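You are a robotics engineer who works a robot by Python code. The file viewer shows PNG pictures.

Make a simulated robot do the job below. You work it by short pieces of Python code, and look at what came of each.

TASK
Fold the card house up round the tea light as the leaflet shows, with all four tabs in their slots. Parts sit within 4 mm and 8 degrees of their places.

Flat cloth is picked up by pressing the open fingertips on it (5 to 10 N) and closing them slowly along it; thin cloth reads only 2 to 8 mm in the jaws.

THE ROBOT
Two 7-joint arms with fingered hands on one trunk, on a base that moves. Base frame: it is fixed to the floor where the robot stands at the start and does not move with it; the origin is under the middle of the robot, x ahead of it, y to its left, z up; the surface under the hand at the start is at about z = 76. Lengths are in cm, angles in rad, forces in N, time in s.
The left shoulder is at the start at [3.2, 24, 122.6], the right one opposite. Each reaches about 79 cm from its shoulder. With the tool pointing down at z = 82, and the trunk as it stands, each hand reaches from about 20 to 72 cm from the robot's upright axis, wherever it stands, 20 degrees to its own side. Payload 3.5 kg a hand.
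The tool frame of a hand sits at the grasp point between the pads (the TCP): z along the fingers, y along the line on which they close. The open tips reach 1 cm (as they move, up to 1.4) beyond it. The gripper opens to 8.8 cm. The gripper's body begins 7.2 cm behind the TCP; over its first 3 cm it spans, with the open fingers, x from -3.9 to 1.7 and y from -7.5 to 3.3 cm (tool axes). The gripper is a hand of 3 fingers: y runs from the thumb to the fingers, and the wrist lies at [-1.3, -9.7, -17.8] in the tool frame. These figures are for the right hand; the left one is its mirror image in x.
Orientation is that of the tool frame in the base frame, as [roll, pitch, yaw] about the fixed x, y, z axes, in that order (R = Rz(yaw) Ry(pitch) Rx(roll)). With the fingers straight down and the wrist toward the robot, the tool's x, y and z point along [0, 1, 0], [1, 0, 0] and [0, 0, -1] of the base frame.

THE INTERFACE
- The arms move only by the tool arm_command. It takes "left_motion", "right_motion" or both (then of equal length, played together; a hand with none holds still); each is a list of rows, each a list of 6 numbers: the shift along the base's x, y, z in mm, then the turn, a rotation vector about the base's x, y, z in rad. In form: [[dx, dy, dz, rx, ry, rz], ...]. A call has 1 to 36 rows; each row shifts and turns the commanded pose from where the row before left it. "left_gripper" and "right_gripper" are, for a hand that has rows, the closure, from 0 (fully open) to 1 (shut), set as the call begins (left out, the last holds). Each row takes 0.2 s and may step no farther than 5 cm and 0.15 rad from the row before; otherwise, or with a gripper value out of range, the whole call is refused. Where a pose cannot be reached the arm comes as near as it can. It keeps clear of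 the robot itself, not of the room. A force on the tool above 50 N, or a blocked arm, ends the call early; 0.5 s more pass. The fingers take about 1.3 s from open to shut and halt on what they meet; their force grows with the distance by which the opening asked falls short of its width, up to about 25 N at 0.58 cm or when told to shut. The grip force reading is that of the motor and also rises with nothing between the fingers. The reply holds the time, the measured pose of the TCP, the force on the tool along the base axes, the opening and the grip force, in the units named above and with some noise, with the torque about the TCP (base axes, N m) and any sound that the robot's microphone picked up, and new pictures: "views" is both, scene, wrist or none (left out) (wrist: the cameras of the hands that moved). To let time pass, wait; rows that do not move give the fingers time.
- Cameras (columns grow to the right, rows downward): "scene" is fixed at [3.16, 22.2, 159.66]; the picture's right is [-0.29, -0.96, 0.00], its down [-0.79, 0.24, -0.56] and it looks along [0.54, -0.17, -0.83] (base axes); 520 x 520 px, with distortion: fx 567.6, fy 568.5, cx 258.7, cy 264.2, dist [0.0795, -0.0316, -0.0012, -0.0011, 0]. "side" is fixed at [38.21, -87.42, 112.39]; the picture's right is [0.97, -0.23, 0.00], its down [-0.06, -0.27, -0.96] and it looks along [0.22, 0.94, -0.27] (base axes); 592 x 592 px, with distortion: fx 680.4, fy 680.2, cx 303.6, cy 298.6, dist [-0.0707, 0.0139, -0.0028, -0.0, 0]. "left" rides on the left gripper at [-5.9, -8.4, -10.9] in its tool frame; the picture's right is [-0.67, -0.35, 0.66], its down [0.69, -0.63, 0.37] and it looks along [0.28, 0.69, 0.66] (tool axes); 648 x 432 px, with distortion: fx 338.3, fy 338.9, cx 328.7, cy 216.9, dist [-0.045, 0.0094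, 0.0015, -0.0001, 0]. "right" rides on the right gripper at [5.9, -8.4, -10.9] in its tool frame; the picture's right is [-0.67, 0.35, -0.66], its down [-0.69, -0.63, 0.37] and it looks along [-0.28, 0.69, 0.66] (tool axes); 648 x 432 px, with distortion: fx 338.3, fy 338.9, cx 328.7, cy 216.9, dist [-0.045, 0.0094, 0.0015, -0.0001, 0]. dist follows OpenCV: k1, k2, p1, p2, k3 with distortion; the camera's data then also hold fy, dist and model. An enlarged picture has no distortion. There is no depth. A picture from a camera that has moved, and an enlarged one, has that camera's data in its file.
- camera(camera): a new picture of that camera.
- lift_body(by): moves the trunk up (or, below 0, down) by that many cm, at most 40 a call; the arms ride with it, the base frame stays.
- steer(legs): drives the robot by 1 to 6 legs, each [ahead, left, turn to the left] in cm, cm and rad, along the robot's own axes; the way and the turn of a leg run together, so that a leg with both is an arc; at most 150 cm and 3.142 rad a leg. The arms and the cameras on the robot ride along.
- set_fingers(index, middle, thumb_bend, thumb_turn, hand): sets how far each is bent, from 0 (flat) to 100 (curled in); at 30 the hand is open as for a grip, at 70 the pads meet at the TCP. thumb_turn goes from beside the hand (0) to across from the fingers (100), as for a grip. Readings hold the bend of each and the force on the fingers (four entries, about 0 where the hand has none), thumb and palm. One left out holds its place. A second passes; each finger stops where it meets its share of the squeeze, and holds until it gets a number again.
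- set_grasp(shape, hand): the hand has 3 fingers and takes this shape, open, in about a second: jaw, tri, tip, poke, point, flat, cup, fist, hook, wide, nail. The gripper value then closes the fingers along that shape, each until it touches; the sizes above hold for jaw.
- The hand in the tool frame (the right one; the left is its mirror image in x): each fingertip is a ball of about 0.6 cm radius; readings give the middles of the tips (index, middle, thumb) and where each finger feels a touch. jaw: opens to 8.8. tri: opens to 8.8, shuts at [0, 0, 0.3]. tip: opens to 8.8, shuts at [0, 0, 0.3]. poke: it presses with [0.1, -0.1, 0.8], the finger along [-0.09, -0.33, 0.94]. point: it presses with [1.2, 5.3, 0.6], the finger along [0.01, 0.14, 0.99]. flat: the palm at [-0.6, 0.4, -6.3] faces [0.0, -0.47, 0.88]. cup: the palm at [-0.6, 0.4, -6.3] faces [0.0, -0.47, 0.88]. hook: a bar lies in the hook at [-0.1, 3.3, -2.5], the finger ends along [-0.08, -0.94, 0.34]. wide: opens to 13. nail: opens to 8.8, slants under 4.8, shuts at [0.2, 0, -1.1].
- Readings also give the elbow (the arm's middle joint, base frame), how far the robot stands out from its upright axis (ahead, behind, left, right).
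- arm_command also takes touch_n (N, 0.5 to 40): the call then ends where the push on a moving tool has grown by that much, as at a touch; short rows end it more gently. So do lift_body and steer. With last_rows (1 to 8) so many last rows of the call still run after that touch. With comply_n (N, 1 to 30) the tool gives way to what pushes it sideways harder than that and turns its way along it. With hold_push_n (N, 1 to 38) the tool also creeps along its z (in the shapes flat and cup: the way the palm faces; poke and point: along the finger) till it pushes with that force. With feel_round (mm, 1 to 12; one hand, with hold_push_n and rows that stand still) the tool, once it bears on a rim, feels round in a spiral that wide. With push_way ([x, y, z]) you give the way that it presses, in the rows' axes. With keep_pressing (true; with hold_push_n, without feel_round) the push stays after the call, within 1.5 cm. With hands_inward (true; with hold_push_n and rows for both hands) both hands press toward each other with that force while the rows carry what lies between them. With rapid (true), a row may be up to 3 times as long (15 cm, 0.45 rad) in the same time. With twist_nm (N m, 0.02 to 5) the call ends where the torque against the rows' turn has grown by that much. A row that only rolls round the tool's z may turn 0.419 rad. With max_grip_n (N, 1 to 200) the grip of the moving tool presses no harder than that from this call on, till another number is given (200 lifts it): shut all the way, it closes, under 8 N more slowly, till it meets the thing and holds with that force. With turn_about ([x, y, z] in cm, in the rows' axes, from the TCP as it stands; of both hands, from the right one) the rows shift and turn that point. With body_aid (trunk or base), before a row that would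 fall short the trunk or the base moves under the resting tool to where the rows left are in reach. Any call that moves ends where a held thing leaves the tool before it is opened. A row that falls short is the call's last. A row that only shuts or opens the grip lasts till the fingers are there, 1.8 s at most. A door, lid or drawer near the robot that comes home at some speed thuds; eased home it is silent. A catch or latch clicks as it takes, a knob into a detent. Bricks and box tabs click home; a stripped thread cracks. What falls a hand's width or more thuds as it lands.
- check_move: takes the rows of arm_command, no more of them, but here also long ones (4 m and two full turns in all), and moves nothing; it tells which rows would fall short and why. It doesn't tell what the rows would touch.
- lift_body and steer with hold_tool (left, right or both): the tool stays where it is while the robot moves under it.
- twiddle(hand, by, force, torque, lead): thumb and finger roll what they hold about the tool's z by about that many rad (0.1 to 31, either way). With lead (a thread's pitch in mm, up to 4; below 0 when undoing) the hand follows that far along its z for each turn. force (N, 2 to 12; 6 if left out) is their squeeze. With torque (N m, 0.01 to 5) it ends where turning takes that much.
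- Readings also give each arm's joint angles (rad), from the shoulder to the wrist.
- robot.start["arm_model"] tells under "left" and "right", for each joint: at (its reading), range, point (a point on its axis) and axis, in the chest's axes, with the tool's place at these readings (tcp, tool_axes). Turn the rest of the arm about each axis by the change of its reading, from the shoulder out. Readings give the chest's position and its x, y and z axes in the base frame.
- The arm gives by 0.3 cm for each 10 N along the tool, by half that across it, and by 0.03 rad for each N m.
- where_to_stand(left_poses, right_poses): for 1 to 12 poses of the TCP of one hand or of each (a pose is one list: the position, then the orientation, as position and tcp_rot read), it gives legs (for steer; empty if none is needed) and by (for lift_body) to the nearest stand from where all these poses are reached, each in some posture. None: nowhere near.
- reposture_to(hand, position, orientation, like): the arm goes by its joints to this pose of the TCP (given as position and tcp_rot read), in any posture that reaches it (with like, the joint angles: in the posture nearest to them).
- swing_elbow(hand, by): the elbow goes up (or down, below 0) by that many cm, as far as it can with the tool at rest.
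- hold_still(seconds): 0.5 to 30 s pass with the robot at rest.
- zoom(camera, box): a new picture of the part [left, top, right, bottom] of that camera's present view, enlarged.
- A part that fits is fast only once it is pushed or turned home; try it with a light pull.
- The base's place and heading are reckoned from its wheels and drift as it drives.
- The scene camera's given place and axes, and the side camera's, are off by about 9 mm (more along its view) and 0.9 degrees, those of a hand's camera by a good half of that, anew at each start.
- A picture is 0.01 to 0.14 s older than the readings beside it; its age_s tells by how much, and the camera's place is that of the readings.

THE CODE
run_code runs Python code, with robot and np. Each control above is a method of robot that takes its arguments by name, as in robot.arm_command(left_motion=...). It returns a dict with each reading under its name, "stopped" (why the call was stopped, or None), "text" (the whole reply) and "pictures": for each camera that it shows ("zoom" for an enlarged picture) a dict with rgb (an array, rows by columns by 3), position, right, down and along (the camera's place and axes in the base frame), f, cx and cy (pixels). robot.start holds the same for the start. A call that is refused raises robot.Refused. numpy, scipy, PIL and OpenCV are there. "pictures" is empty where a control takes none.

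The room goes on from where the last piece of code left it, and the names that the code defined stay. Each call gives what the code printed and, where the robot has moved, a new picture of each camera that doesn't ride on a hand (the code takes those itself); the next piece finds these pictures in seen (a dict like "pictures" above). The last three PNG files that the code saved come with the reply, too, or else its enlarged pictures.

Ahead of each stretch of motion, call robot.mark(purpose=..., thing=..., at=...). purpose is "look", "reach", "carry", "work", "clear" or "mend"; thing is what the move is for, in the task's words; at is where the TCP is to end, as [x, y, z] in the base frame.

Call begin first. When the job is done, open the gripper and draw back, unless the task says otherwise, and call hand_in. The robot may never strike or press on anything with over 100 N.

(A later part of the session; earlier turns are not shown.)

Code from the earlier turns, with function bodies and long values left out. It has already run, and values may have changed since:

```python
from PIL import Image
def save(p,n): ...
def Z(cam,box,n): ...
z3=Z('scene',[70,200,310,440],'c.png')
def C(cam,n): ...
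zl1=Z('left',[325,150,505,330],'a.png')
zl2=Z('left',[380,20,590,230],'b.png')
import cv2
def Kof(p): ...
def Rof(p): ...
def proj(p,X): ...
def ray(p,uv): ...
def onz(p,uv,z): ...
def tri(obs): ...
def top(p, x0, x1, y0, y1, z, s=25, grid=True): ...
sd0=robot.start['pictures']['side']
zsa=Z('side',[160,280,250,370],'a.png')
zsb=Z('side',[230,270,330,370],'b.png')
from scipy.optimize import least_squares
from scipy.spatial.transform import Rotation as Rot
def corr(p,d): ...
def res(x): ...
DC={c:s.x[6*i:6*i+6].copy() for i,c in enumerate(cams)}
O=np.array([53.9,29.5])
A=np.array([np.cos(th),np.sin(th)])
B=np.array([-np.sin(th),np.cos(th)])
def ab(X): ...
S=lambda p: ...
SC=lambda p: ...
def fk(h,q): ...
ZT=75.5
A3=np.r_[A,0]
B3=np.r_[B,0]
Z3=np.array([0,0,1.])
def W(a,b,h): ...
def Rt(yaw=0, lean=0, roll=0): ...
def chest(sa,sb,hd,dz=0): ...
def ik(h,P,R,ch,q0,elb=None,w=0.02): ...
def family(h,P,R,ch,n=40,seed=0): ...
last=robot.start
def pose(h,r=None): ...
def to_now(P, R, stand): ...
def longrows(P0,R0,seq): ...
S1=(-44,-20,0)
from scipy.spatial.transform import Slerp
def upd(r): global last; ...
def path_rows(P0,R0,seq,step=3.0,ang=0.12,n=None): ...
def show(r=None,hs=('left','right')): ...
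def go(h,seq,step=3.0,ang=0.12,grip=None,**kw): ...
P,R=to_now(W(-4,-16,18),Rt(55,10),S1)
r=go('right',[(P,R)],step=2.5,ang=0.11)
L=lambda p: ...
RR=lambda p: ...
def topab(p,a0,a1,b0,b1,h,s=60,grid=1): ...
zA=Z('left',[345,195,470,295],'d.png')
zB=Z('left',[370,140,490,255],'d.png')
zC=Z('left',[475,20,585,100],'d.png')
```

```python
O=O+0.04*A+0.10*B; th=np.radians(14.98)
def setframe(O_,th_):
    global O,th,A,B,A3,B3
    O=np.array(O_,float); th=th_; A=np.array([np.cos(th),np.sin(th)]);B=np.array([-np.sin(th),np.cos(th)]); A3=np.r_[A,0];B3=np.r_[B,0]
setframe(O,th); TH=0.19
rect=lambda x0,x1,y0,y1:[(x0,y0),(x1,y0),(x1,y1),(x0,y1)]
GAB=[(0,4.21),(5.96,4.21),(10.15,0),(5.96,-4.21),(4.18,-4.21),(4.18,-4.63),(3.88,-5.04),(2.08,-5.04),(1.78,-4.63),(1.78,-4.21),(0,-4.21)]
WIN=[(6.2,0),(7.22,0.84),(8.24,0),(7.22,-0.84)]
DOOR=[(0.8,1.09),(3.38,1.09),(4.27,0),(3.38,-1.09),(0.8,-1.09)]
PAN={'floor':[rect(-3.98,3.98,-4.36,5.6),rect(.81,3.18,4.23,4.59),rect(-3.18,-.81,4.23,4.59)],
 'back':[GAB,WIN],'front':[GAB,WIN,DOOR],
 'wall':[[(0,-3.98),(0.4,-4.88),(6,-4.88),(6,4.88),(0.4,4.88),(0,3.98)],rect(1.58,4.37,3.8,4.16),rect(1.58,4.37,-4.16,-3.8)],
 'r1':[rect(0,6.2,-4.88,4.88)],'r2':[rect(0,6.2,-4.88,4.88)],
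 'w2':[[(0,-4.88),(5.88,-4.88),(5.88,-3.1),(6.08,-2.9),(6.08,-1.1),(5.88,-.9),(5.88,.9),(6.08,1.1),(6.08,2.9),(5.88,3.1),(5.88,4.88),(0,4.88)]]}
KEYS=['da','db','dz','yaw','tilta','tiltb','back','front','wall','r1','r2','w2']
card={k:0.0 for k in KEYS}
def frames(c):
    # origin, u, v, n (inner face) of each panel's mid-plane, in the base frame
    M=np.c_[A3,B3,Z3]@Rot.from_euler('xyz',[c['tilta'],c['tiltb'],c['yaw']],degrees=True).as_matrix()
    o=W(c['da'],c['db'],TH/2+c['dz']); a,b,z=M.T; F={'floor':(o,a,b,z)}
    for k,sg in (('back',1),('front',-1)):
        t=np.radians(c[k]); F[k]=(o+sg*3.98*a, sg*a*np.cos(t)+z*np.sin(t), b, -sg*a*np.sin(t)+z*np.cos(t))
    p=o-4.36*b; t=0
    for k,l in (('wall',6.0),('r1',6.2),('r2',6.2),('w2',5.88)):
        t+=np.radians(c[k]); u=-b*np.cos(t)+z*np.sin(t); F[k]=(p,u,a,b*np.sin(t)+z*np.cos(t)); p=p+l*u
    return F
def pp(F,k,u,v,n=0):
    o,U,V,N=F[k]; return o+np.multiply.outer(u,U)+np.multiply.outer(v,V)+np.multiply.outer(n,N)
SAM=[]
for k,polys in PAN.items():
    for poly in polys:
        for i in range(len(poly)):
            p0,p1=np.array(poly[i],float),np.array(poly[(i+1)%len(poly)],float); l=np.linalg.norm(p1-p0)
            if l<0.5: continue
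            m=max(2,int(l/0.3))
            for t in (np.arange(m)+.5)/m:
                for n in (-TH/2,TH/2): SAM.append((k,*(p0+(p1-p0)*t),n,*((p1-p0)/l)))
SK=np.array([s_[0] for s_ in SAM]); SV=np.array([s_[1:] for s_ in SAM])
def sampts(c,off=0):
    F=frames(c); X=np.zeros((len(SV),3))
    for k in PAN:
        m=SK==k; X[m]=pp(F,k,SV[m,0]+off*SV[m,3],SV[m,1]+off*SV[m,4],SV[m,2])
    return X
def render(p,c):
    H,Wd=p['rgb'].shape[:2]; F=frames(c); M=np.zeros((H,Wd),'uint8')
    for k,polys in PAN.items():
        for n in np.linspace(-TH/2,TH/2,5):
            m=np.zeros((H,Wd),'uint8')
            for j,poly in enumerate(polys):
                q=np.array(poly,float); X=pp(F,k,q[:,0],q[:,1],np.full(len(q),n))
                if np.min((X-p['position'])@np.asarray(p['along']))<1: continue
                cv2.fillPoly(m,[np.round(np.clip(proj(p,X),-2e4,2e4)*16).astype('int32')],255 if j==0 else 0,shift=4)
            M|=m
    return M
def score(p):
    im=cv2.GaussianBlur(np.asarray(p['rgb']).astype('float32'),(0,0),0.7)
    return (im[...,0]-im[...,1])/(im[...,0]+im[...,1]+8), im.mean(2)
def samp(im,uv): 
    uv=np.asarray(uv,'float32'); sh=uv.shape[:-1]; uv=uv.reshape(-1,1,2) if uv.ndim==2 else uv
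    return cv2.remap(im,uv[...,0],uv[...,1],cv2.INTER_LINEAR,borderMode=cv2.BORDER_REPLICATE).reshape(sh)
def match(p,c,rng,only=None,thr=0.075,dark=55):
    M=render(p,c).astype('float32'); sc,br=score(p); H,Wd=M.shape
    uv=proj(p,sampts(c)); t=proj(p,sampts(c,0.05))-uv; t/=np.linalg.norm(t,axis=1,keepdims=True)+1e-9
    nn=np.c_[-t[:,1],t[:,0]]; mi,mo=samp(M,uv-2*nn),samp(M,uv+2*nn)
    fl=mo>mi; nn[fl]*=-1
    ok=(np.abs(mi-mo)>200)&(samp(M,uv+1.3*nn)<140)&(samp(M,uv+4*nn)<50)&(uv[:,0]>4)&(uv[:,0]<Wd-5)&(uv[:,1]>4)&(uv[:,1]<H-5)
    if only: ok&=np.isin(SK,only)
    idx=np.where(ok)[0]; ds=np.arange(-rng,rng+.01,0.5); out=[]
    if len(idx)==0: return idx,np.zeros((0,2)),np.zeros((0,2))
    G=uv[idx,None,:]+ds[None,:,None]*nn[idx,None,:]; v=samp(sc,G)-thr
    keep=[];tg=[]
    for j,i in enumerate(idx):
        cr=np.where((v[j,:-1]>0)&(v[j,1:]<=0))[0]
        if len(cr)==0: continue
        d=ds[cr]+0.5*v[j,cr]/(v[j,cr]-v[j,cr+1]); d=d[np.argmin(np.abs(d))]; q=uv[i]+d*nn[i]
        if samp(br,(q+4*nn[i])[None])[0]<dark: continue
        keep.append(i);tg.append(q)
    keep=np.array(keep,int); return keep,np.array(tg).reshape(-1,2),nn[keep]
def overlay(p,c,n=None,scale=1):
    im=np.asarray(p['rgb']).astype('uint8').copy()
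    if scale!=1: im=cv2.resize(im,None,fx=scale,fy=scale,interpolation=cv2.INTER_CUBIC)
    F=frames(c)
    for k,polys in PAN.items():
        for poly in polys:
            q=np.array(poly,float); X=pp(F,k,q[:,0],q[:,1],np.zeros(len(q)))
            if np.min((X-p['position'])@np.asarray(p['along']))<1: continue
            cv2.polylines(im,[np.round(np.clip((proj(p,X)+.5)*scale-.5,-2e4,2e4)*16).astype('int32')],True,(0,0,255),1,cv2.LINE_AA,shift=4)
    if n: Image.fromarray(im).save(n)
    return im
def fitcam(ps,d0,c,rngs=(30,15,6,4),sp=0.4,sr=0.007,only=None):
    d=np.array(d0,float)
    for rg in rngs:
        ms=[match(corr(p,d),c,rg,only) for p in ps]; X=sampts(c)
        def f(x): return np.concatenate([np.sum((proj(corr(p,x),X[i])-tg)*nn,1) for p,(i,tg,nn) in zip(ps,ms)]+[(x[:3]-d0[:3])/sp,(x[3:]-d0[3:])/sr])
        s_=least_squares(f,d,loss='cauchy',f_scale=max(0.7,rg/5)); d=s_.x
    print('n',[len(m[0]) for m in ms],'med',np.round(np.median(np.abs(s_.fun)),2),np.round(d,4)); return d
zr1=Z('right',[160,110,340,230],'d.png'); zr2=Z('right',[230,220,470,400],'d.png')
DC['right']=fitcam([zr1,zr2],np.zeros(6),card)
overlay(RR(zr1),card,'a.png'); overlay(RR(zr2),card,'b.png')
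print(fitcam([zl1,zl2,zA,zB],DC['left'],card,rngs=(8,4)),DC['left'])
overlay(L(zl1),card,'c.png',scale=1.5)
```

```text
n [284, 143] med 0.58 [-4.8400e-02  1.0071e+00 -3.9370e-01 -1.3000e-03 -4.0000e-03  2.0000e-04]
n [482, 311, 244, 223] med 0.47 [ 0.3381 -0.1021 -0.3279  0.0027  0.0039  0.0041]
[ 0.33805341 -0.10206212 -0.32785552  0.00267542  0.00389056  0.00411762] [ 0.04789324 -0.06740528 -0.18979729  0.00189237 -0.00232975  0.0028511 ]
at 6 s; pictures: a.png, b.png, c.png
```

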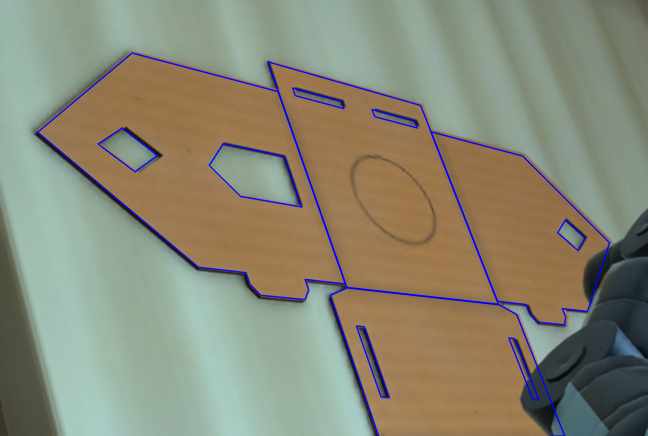

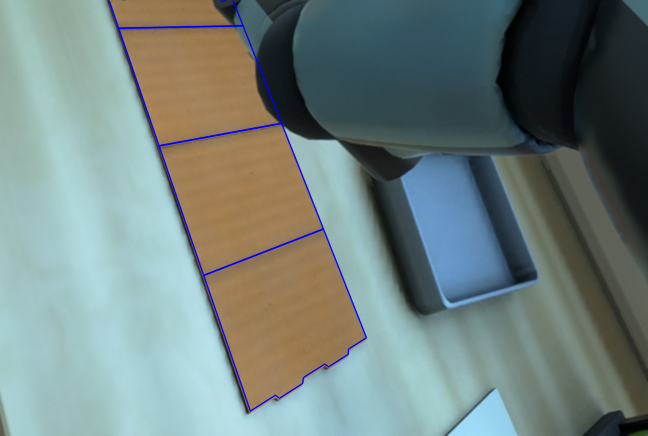

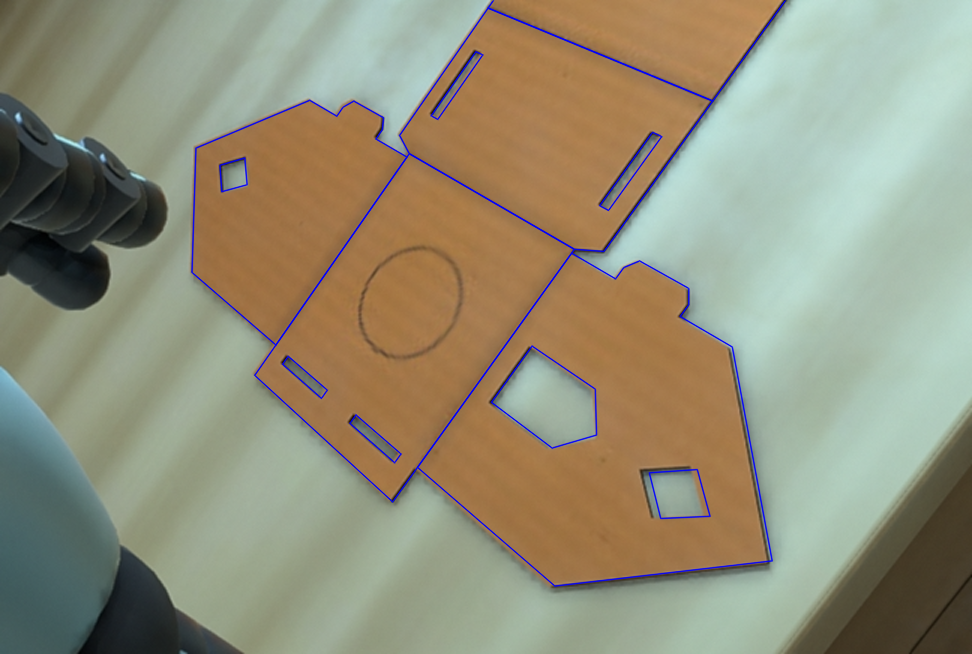

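```python
views0=[('left',zl1),('left',zl2),('left',zA),('left',zB),('right',zr1),('right',zr2),('side',zsa),('side',zsb),('scene',z3)]
def leg_to(sa,sb,hd):
    x,y,h0=last['robot x, y, heading']; d=O+sa*A+sb*B-np.array([x,y])
    return [float(d@[np.cos(h0),np.sin(h0)]),float(d@[-np.sin(h0),np.cos(h0)]),float(th+np.radians(hd)-h0)]
lg=leg_to(*S1); print(lg)
robot.mark(purpose='reach',thing='card house',at=[float(v) for v in W(-4,-16,18)])
r=upd(robot.steer(legs=[lg])); show(); print(r['robot x, y, heading'],ab(np.r_[r['robot x, y, heading'][:2],0]),r['stands out'],r['stopped'])
print({k:v for k,v in r['pictures']['scene'].items() if k!='rgb'})
pl2=C('left','a.png'); pr2=C('right','b.png')
```

```text
[16.903746755608445, -1.6174005559549463, 0.25845032194875056]
t 8.0 stopped: None []
  left tcp [-5.33  9.28 22.95] F(a,b,z) [0.4 0.5 0.7] open 8.79 ff [0.1, 0.1, 0.1, 0.0, 0.1, 0.1] elbow [-33.29  15.28  94.79] q [ 0.18  0.32  0.14  2.43  1.27 -2.43  1.13]
    tips [[-0.47, 9.32, 22.73], [-5.6, 10.09, 26.84], [-10.3, 9.34, 22.75]] bend [31.0, 93.0, 30.0, 97.0]
  right tcp [ -3.64 -14.02  18.21] F(a,b,z) [ 0.1 -0.5 -0.1] open 8.03 ff [0.0, 0.0, 0.0, 0.0, 0.0, 0.1] elbow [-10.94 -52.9  116.7 ] q [ 1.28  0.69 -1.51  2.03 -2.87  0.92 -2.34]
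    tips [[-1.45, -9.14, 19.09], [-3.82, -15.68, 22.91], [-3.56, -11.38, 20.79]] bend [29.0, 100.0, 100.0, 88.0]
[17.36, 0.69, 0.258] [[-42.79 -18.49   0.  ]] [43.5, 26.3, 40.0, 40.7] None
{'position': array([  3.16,  22.2 , 159.66]), 'right': array([-0.2945, -0.9556,  0.    ]), 'down': array([-0.7893,  0.2433, -0.5638]), 'along': array([ 0.5388, -0.166 , -0.8259]), 'f': 567.6, 'cx': 258.7, 'cy': 264.2, 'fy': 568.5, 'dist': array([ 0.0795, -0.0316, -0.0012, -0.0011,  0.    ]), 'model': 'radial', 'age_s': 0.045}
at 8 s; pictures: scene, side, a.png, b.png
```

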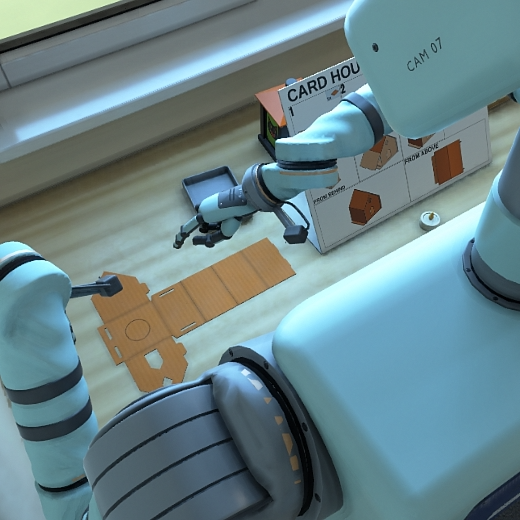

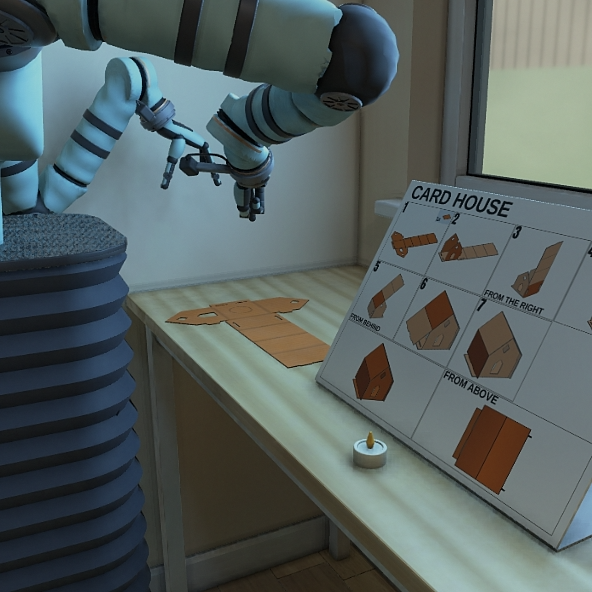

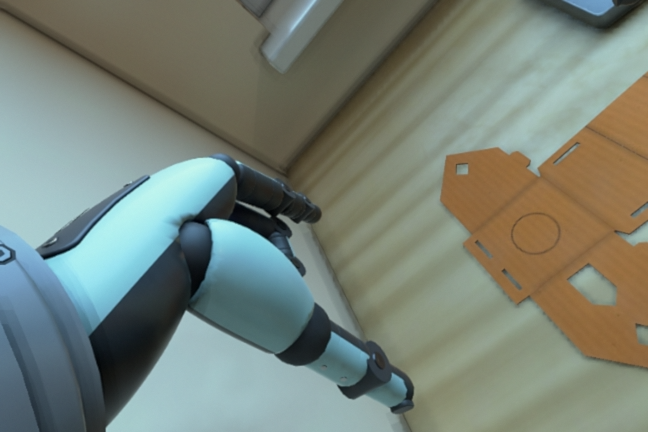

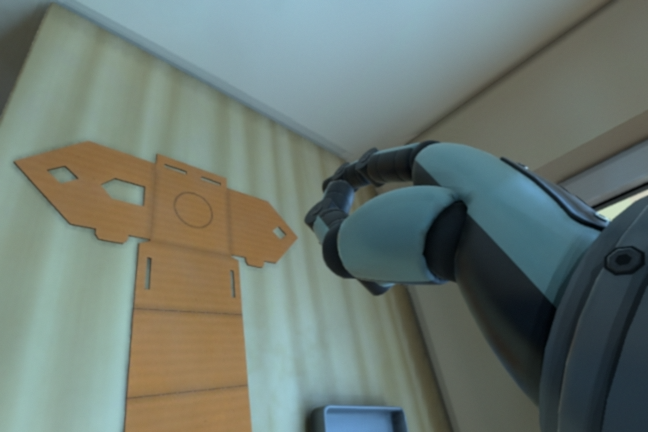

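```python
zl3=Z('left',[420,130,648,380],'d.png'); zr3=Z('right',[0,120,310,330],'d.png'); zr4=Z('right',[80,250,300,432],'d.png')
def fitcard(pcs,c,keys,rngs=(30,15,6,4),only=None,verbose=True,sig=None):
    c=dict(c)
    for rg in rngs:
        ms=[match(p,c,rg,only) for p in pcs]; x0=np.array([c[k] for k in keys])
        sg=np.array([(sig or {}).get(k,5.0 if k in('da','db','dz') else 50.0) for k in keys])
        def f(x):
            X=sampts({**c,**dict(zip(keys,x))})
            return np.concatenate([np.sum((proj(p,X[i])-tg)*nn,1) for p,(i,tg,nn) in zip(pcs,ms) if len(i)]+[(x-x0)/sg])
        s_=least_squares(f,x0,loss='cauchy',f_scale=max(0.7,rg/5)); c.update(zip(keys,map(float,s_.x)))
    if verbose: print('n',[len(m[0]) for m in ms],'med',np.round(np.median(np.abs(s_.fun)),2),{k:round(c[k],2) for k in keys})
    return c
cL=fitcard([L(zl3)],card,['da','db','dz','yaw'],rngs=(50,30,15,6,4))
cR=fitcard([RR(zr3),RR(zr4)],card,['da','db','dz','yaw'],rngs=(50,30,15,6,4))
overlay(L(zl3),cL,'a.png',1.5);overlay(RR(zr3),cR,'b.png',1.5)
```

```text
n [500] med 0.49 {'da': -0.08, 'db': 0.21, 'dz': -0.04, 'yaw': -0.33}
n [371, 158] med 0.65 {'da': -0.23, 'db': -0.07, 'dz': -0.16, 'yaw': -0.01}
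at 8 s; pictures: d.png, a.png, b.png
```

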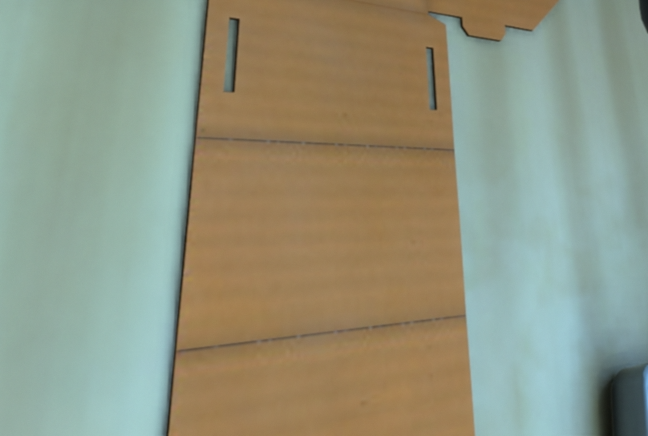

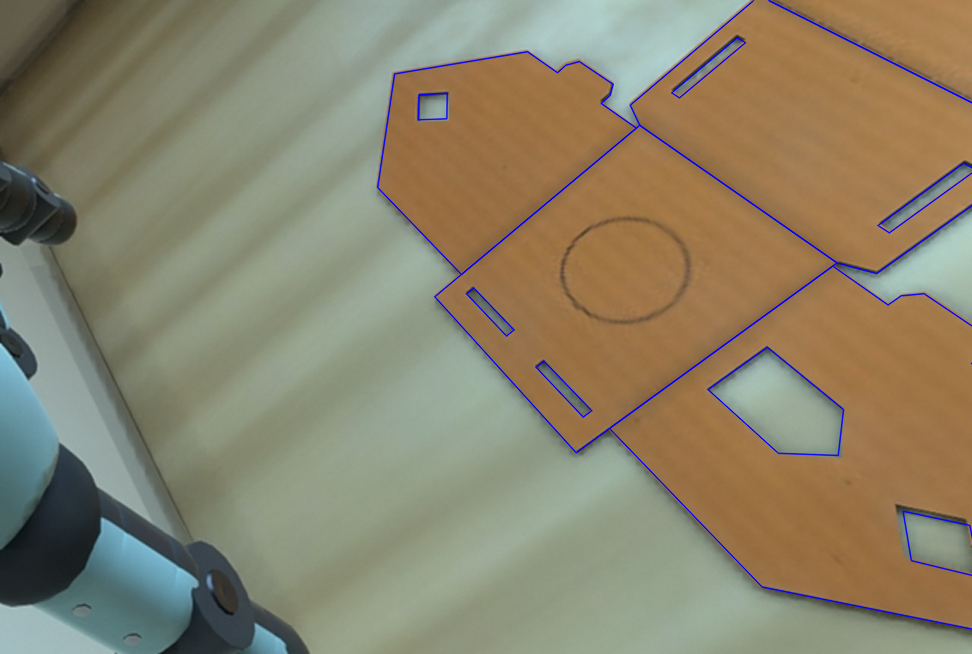

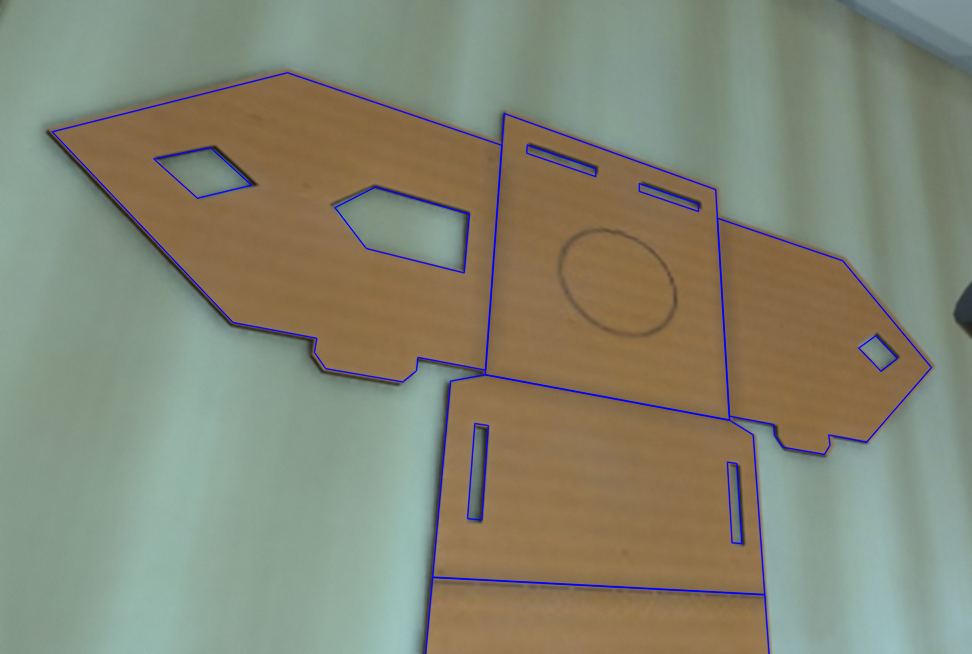

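```python
views1=[('left',zl3),('right',zr3),('right',zr4)]
def joint(groups,DC0,c_init,angs=('back','front'),rngs=(10,5,4)):
    cn=['left','right','side','scene']
    x=np.r_[np.concatenate([DC0[c] for c in cn]),np.concatenate([[c['da'],c['db'],c['yaw']] for c in c_init]),c_init[0]['dz'],[c_init[0][k] for k in angs]]
    G=len(groups)
    def unpack(x):
        D={c:x[6*i:6*i+6] for i,c in enumerate(cn)}
        cs=[{**c_init[g],'da':x[24+3*g],'db':x[25+3*g],'yaw':x[26+3*g],'dz':x[24+3*G],**dict(zip(angs,x[25+3*G:]))} for g in range(G)]
        return D,cs
    for rg in rngs:
        D,cs=unpack(x)
        ms=[[match(corr(p,D[c]),cs[g],rg) for c,p in vs] for g,vs in enumerate(groups)]
        def f(x):
            D,cs=unpack(x); r=[]
            for g,vs in enumerate(groups):
                X=sampts(cs[g])
                for (c,p),(i,tg,nn) in zip(vs,ms[g]):
                    e=np.sum((proj(corr(p,D[c]),X[i])-tg)*nn,1); r.append(0.4*np.sign(e)*np.sqrt(np.log1p(e*e)))
            for c in cn:
                s_=0.55 if c in('left','right') else 1
                r+= [D[c][:3]/(0.55*s_),D[c][3:]/(0.009*s_)]
            return np.concatenate(r)
        x=least_squares(f,x,x_scale=np.r_[np.tile([1,1,1,.02,.02,.02],4),np.ones(len(x)-24)],max_nfev=25).x
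    return unpack(x)
D,cs=joint([views0,views1],DC,[card,{**card,'da':-.15,'db':.07}],angs=('back','front','wall'))
for c in D: print(c,np.round(D[c],4))
for c in cs: print({k:round(float(v),2) for k,v in c.items()})
```

```text
left [-0.0175  0.1544 -0.0886  0.0034  0.0048  0.0029]
right [ 0.0665  0.0717  0.0631  0.0083 -0.0024  0.0023]
side [ 0.0074  0.1018 -0.3541  0.0081  0.0009  0.0019]
scene [-0.2437 -0.0623  0.0244 -0.0161  0.0197 -0.0113]
{'da': 0.28, 'db': 0.5, 'dz': -0.05, 'yaw': 0.02, 'tilta': 0.0, 'tiltb': 0.0, 'back': 0.24, 'front': 0.02, 'wall': -0.05, 'r1': 0.0, 'r2': 0.0, 'w2': 0.0}
{'da': -0.01, 'db': 0.64, 'dz': -0.05, 'yaw': -0.19, 'tilta': 0.0, 'tiltb': 0.0, 'back': 0.24, 'front': 0.02, 'wall': -0.05, 'r1': 0.0, 'r2': 0.0, 'w2': 0.0}
at 8 s; pictures: none, as the robot has not moved
```

```python
DC=D; c=cs[1]
setframe(O+c['da']*A+c['db']*B,th+np.radians(c['yaw'])); ZT+=c['dz']
zsa2=Z('side',[160,280,340,380],'d.png'); zsc=Z('scene',[80,240,240,400],'d.png')
DC['side']=fitcam([zsa2],DC['side'],card,rngs=(15,8,4)); DC['scene']=fitcam([zsc],DC['scene'],card,rngs=(15,8,4))
def tipsW(h,r=None):
    r=r or last; P,R=pose(h,r); return np.array(r[h+'_fingertips'])@R.T+P
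def drawtips(p,n,hs=('left','right'),c=None,scale=1):
    im=overlay(p,c,None,scale) if c else np.asarray(p['rgb']).astype('uint8').copy()
    for h in hs:
        for X in tipsW(h):
            v=X-p['position']; 
            if v@np.asarray(p['along'])<2: continue
            v/=np.linalg.norm(v); e1=np.cross(v,[0.3,0.5,0.8]); e1/=np.linalg.norm(e1); e2=np.cross(v,e1); t=np.linspace(0,2*np.pi,40)
            uv=(proj(p,X+0.6*(np.outer(np.cos(t),e1)+np.outer(np.sin(t),e2)))+.5)*(scale if c else 1)-.5
            cv2.polylines(im,[np.round(np.clip(uv,-2e4,2e4)*16).astype('int32')],True,(255,0,0),1,cv2.LINE_AA,shift=4)
    Image.fromarray(im).save(n)
z=Z('side',[190,130,290,230],'d.png'); drawtips(S(z),'a.png')
z=Z('left',[270,180,378,260],'d.png'); drawtips(L(z),'b.png',('left',))
z=Z('left',[340,350,448,430],'d.png'); drawtips(L(z),'c.png',('left',))
```

```text
n [362] med 0.3 [-0.9461 -0.1225 -1.1355  0.0097 -0.0047  0.0025]
n [504] med 0.54 [-0.6832  1.0202 -0.1435 -0.0242  0.0153 -0.0121]
at 8 s; pictures: b.png, d.png, c.png
```

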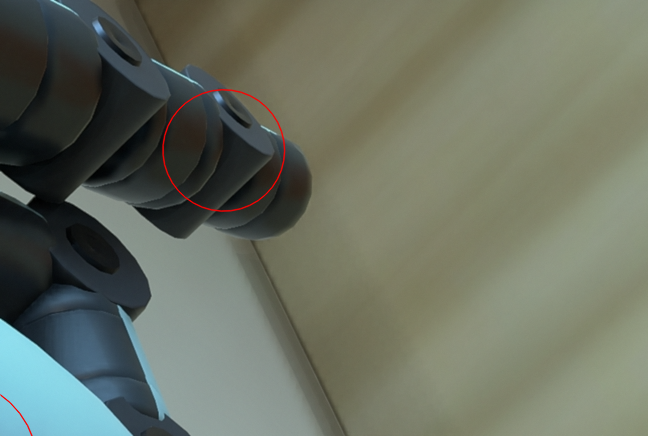

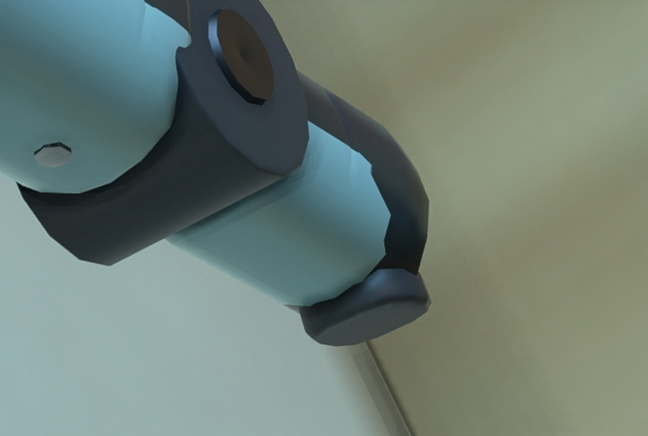

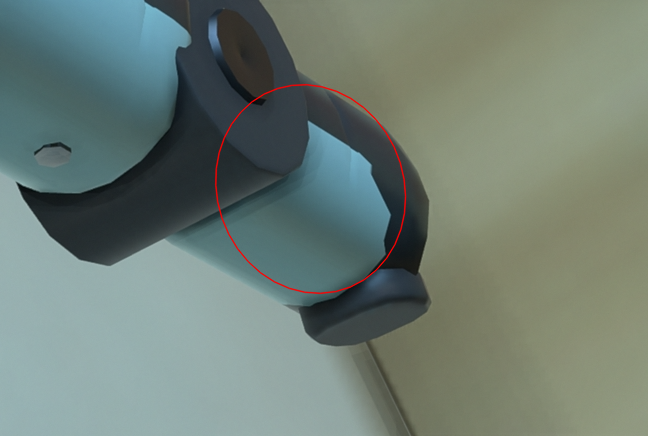

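View /workdir/runs/start0/a.png

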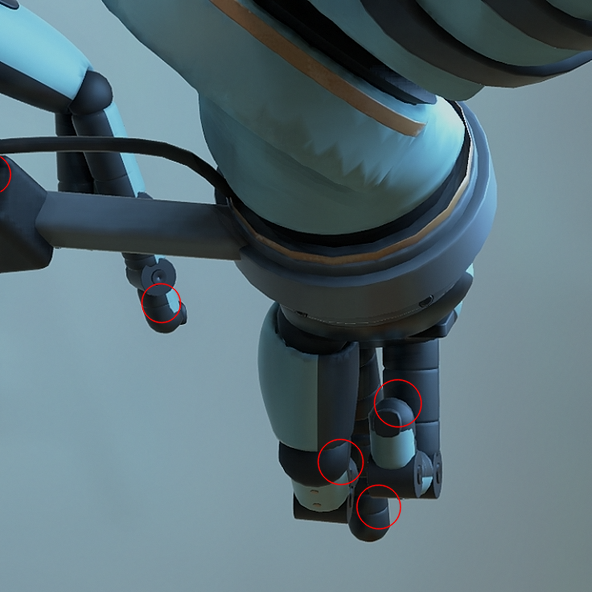

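```python
def Zq(cam,box): return robot.zoom(camera=cam,box=[int(v) for v in box])['pictures']['zoom']
zt_s=Zq('side',[140,120,240,220]); drawtips(S(zt_s),'a.png')
zt_c=Zq('scene',[160,190,250,280]); drawtips(SC(zt_c),'b.png')
zt_r=Zq('right',[280,150,388,230]); drawtips(RR(zt_r),'c.png',('right',))
print({k:v for k,v in zt_r.items() if k!='rgb'}); P,R=pose('right'); print(R.T@(zt_r['position']-P),np.round(Rof(zt_r)@R,3))
```

```text
{'position': array([ 45.09,   7.4 , 103.12]), 'right': array([ 0.71  , -0.0145,  0.7041]), 'down': array([ 0.4524, -0.7567, -0.4719]), 'along': array([ 0.5396,  0.6536, -0.5308]), 'f': 1840.8, 'cx': 294.9, 'cy': 365.0, 'age_s': 0.017}
[  5.79444406  -8.48992775 -11.05608181] [[-0.67   0.349 -0.655]
 [-0.685 -0.631  0.365]
 [-0.286  0.693  0.662]]
at 8 s; pictures: a.png, b.png, c.png
```

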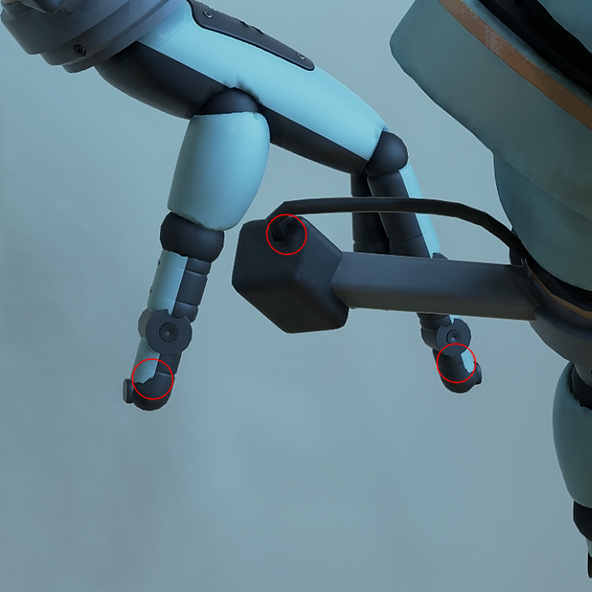

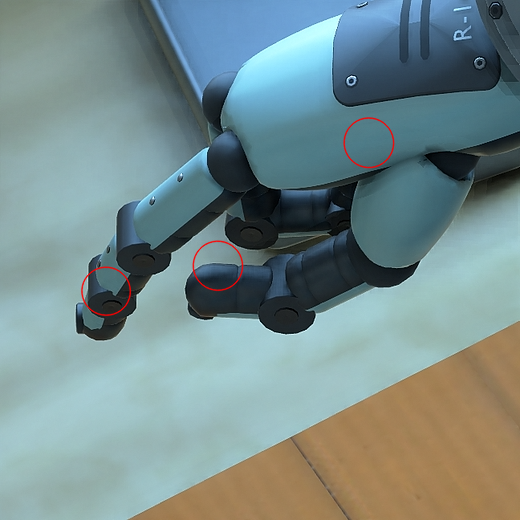

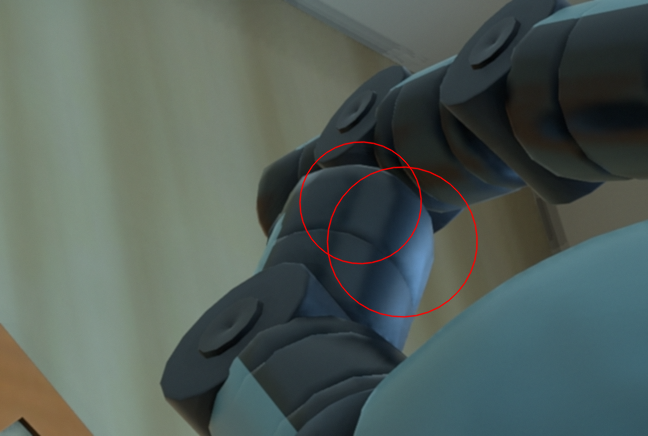

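```python
zti=Zq('left',[270,180,378,260]); ztt=Zq('left',[340,350,448,430]); zts2=Zq('side',[190,130,290,230])
# average a few readings for the tips and camera poses
TL,TR=tipsW('left'),tipsW('right')
tipobs=[('left',zti,TL[0],(252,179),4),('left',ztt,TL[2],(333,213),7),('right',zt_r,TR[0],(315,207),6),('right',zt_r,TR[2],(358,240),6),
('side',zt_s,TL[2],(151,390),2),('side',zt_s,TL[0],(461,373),2),('side',zts2,TR[0],(369,521),2),('scene',zt_c,TR[0],(103,316),2.5),('scene',zt_c,TR[2],(211,288),2.5)]
def joint(groups,DC0,c_init,tipobs,angs=(),rngs=(12,6,4),extra=None):
    cn=['left','right','side','scene']
    x=np.r_[np.concatenate([DC0[c] for c in cn]),np.concatenate([[c['da'],c['db'],c['yaw']] for c in c_init]),c_init[0]['dz'],[c_init[0][k] for k in angs]]
    G=len(groups)
    def unpack(x):
        D={c:x[6*i:6*i+6] for i,c in enumerate(cn)}
        cs=[{**c_init[g],'da':x[24+3*g],'db':x[25+3*g],'yaw':x[26+3*g],'dz':x[24+3*G],**dict(zip(angs,x[25+3*G:]))} for g in range(G)]
        return D,cs
    for rg in rngs:
        D,cs=unpack(x)
        ms=[[match(corr(p,D[c]),cs[g],rg) for c,p in vs] for g,vs in enumerate(groups)]
        def f(x):
            D,cs=unpack(x); r=[]
            for g,vs in enumerate(groups):
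                X=sampts(cs[g])
                for (c,p),(i,tg,nn) in zip(vs,ms[g]):
                    e=np.sum((proj(corr(p,D[c]),X[i])-tg)*nn,1); r.append(0.25*e/np.sqrt(1+np.abs(e)/2))
            for c,p,X,uv,sg in tipobs: r.append((proj(corr(p,D[c]),X)[0]-uv)/sg)
            for c in cn:
                s_=0.55 if c in('left','right') else 1.2
                r+= [D[c][:3]/(0.55*s_),D[c][3:]/(0.009*s_)]
            if extra: r.append(extra(D,cs))
            return np.concatenate(r)
        x=least_squares(f,x,x_scale=np.r_[np.tile([1,1,1,.02,.02,.02],4),np.ones(len(x)-24)],max_nfev=30).x
    D,cs=unpack(x)
    print([np.round(proj(corr(p,D[c]),X)[0]-uv,1).tolist() for c,p,X,uv,sg in tipobs])
    for c in D: print(c,np.round(D[c],4))
    for c in cs: print({k:round(float(c[k]),2) for k in ('da','db','dz','yaw')})
    return D,cs
v0=[v for v in views0 if v[0] in('left','right')]; v1=views1+[('side',zsa2),('side',zsa),('side',zsb),('scene',zsc),('scene',z3)]
D,cs=joint([v0,v1],DC,[{**card,'da':.29,'db':-.14,'yaw':.2},card],tipobs); print(ZT)
```

```text
[[-1.7, 0.5], [0.5, -5.4], [6.8, -1.6], [-5.4, 2.6], [-0.7, 0.5], [-5.8, 1.1], [3.3, -1.6], [-1.1, -3.0], [1.8, 1.4]]
left [-0.2626 -0.219  -0.4306  0.0079  0.0049  0.0056]
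right [ 4.972e-01  1.528e-01 -1.492e-01  3.200e-03  4.000e-04  4.800e-03]
side [ 0.2488 -0.4556 -0.825   0.0092  0.0047  0.0035]
scene [-0.1172 -0.3626 -0.4835 -0.0147  0.02   -0.0072]
{'da': 0.26, 'db': -0.21, 'dz': 0.45, 'yaw': 0.49}
{'da': 0.01, 'db': -0.14, 'dz': 0.45, 'yaw': 0.4}
75.44542064839345
at 8 s; pictures: 061_zoom.png, 062_zoom.png, 063_zoom.png
```

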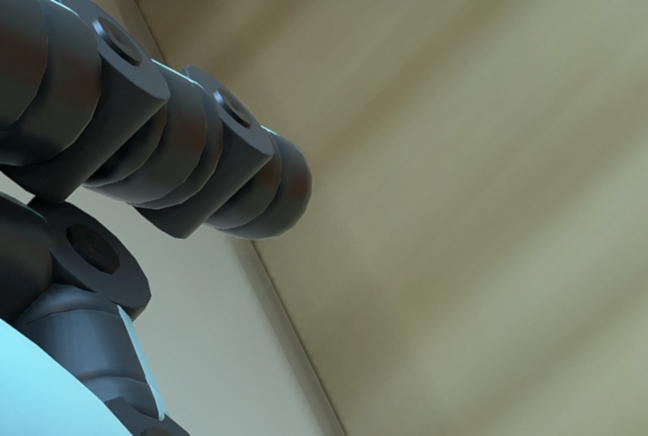

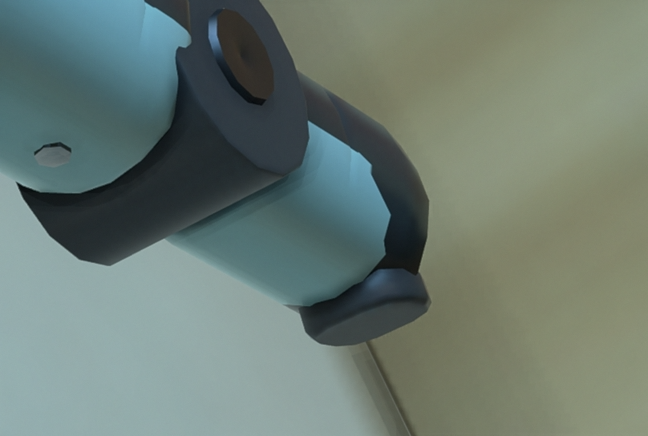

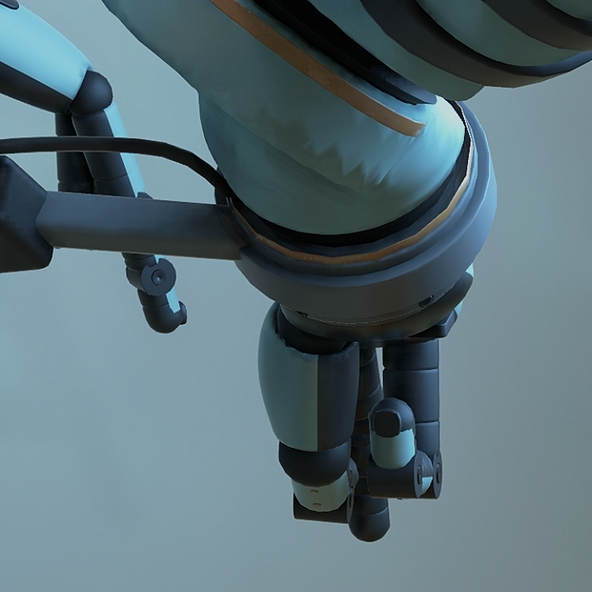

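```python
DC=D; c=cs[1]
setframe(O+c['da']*A+c['db']*B,th+np.radians(c['yaw'])); ZT+=c['dz']
def both(seqL,seqR,step=2.5,ang=0.12,**kw):
    n=0
    while True:
        rl=path_rows(*pose('left'),seqL,step,ang); rr=path_rows(*pose('right'),seqR,step,ang); break
    def resamp(rows,n):
        rows=np.array(rows); m=len(rows)
        if m==n: return rows.tolist()
        P=np.vstack([np.zeros(3),np.cumsum(rows[:,:3],0)]); Rs=[Rot.identity()]
        for r_ in rows: Rs.append(Rot.from_rotvec(r_[3:])*Rs[-1])
        t=np.linspace(0,m,n+1); Pi=np.stack([np.interp(t,np.arange(m+1),P[:,i]) for i in range(3)],1); Ri=Slerp(np.arange(m+1),Rot.concatenate(Rs))(t)
        return [[float(v) for v in np.r_[Pi[i+1]-Pi[i],(Ri[i+1]*Ri[i].inv()).as_rotvec()]] for i in range(n)]
    n=max(len(rl),len(rr))
    a=dict(left_motion=resamp(rl,n),right_motion=resamp(rr,n))
    if kw.pop('check',False): print(robot.check_move(**a)['text']); return
    return upd(robot.arm_command(**a,**kw))
TIPR=np.array([1.0,5.33,0.06])
Rh=Rt(70,6); Ph=W(0,-3.0,0.79)-Rh@TIPR
Rl=Rt(-25)
sL=[(W(4,5,13),Rt(-12))]; sR=[(Ph+np.array([0,0,1.5]),Rh)]
both(sL,sR,check=True)
robot.mark(purpose='reach',thing='card house floor and back gable',at=[float(v) for v in sR[0][0]])
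r=both(sL,sR,left_gripper=0.55); show(); print(r['left_fingertips'],r['stands out'])
```

```text
every row is in reach
left fingertips at the last pose, as now bent (base frame): [[61.1, 36.2, 88.9], [55.9, 36.7, 92.9], [51.3, 35.6, 88.9]]
right fingertips at the last pose, as now bent (base frame): [[54.5, 27.2, 78.2], [55.8, 20.7, 82.4], [53.9, 24.3, 80.1]]
t 10.5 stopped: None []
  left tcp [ 3.78  5.16 13.08] F(a,b,z) [ 0.5 -0.1 -1.2] open 4.02 ff [0.0, 0.1, 0.0, 0.0, 0.0, 0.2] elbow [-31.1   14.    94.82] q [ 0.25  0.33 -0.05  1.96  0.89 -1.74  0.59]
    tips [[6.31, 4.55, 14.19], [3.58, 5.96, 17.05], [1.19, 5.62, 14.19]] bend [60.0, 93.0, 39.0, 100.0]
  right tcp [-0.78 -8.23  1.66] F(a,b,z) [-0.1  0.2 -0.6] open 8.03 ff [0.0, 0.0, 0.0, 0.1, 0.1, 0.0] elbow [-11.07 -41.78 111.6 ] q [ 1.26  0.25 -1.82  1.26 -2.4   0.29 -2.59]
    tips [[0.12, -2.91, 2.14], [-0.44, -9.54, 6.46], [-1.32, -5.48, 4.06]] bend [29.0, 100.0, 100.0, 88.0]
[[-0.08, 2.6, -1.11], [0.74, -0.36, -3.97], [-0.09, -2.63, -1.11]] [52.6, 26.3, 39.6, 30.6]
at 11 s; pictures: scene, side
```

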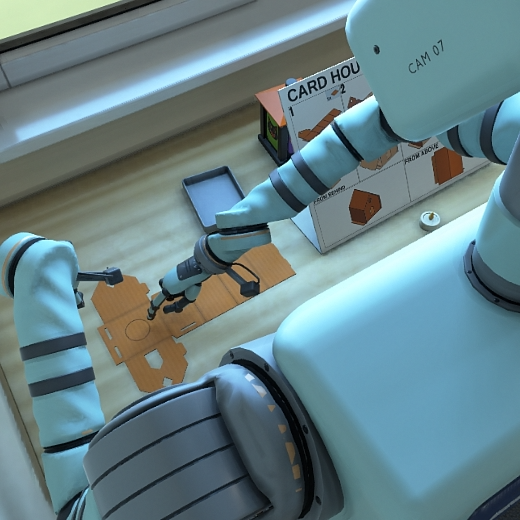

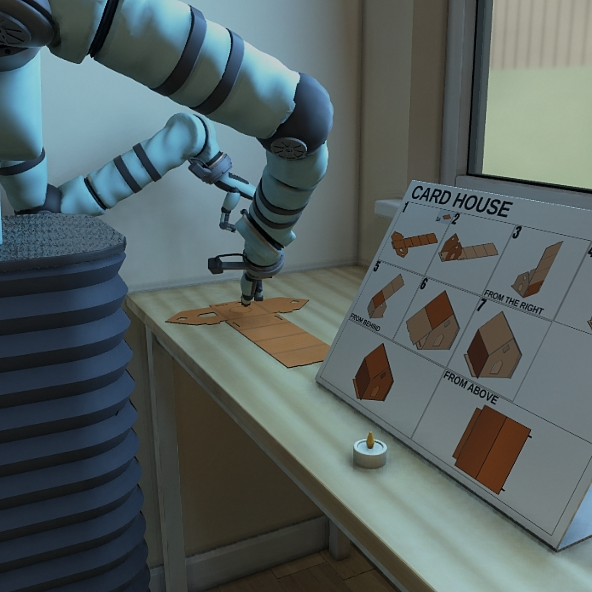

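```python
def hline(p,uv):
    v=ray(p,uv)[0]; return np.asarray(p['position'])[:2],v[:2]/np.linalg.norm(v[:2])
Ls=[hline(L(pl2),(150,97)),hline(RR(pr2),(500,66)),hline(S(sd0),(360,120))]
M=sum(np.eye(2)-np.outer(d,d) for o,d in Ls); X=np.linalg.solve(M,sum((np.eye(2)-np.outer(d,d))@o for o,d in Ls)); print('room corner',ab(np.r_[X,0]),[np.cross(d,X-o) for o,d in Ls])
z=Z('side',[190,160,270,240],'a.png')
z=Z('left',[290,190,470,340],'b.png')
pr3=C('right','c.png')
```

```text
room corner [[38.74 22.51  0.  ]] [array(0.47502232), array(-0.94895751), array(0.52638532)]
at 11 s; pictures: a.png, b.png, c.png
```

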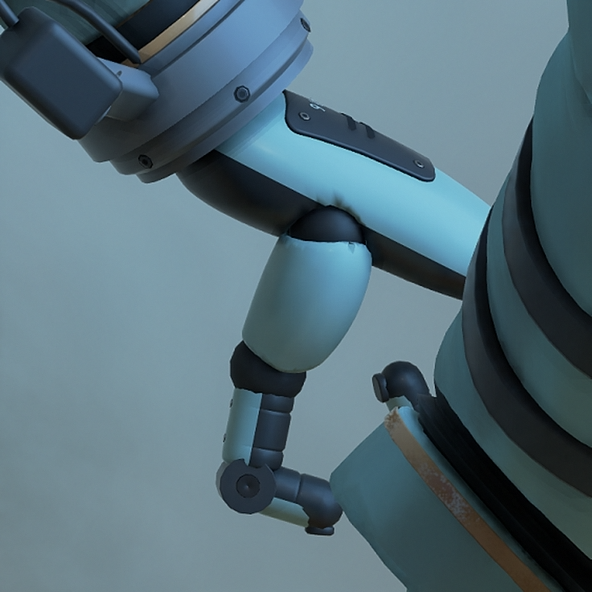

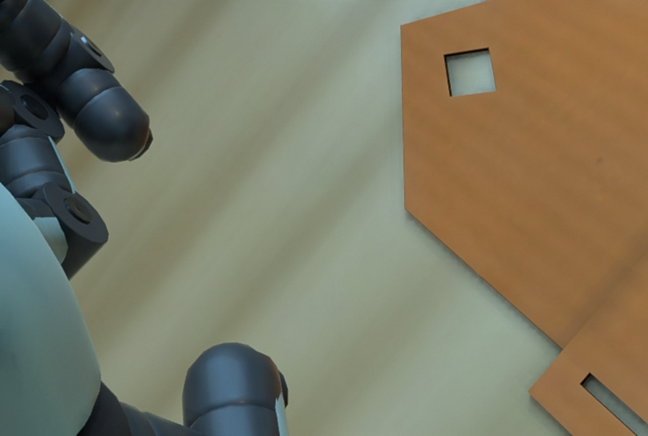

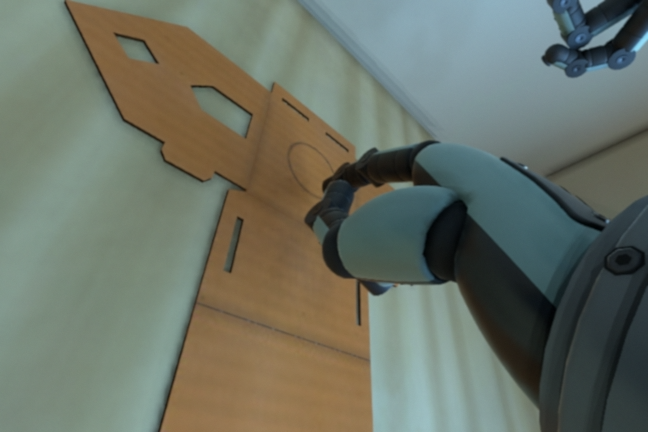

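```python
z=Z('right',[530,10,638,90],'a.png')
im=topab(RR(z),0,1,0,1,0)  # dummy
P,R=pose('left'); 
def planeview(p,o,ex,ey,w,h,s):
    xs=np.arange(-w,w,1/s); ys=np.arange(-h,h,1/s); XX,YY=np.meshgrid(xs,ys)
    uv=proj(p,o+XX.ravel()[:,None]*ex+YY.ravel()[:,None]*ey).astype('float32')
    im=cv2.remap(np.asarray(p['rgb']).astype('uint8'),uv[:,0].reshape(XX.shape),uv[:,1].reshape(XX.shape),cv2.INTER_CUBIC)
    return np.clip(im*1.8,0,255).astype('uint8')
Image.fromarray(planeview(RR(z),tipsW('left')[0],R[:,1],R[:,2],3,2,120)).save('b.png')
z2=Zq('side',[212,212,252,240]); Image.fromarray(planeview(S(z2),tipsW('left')[2],R[:,1],R[:,2],3,2,120)).save('c.png')
```

```text
at 11 s; pictures: a.png, b.png, c.png
```

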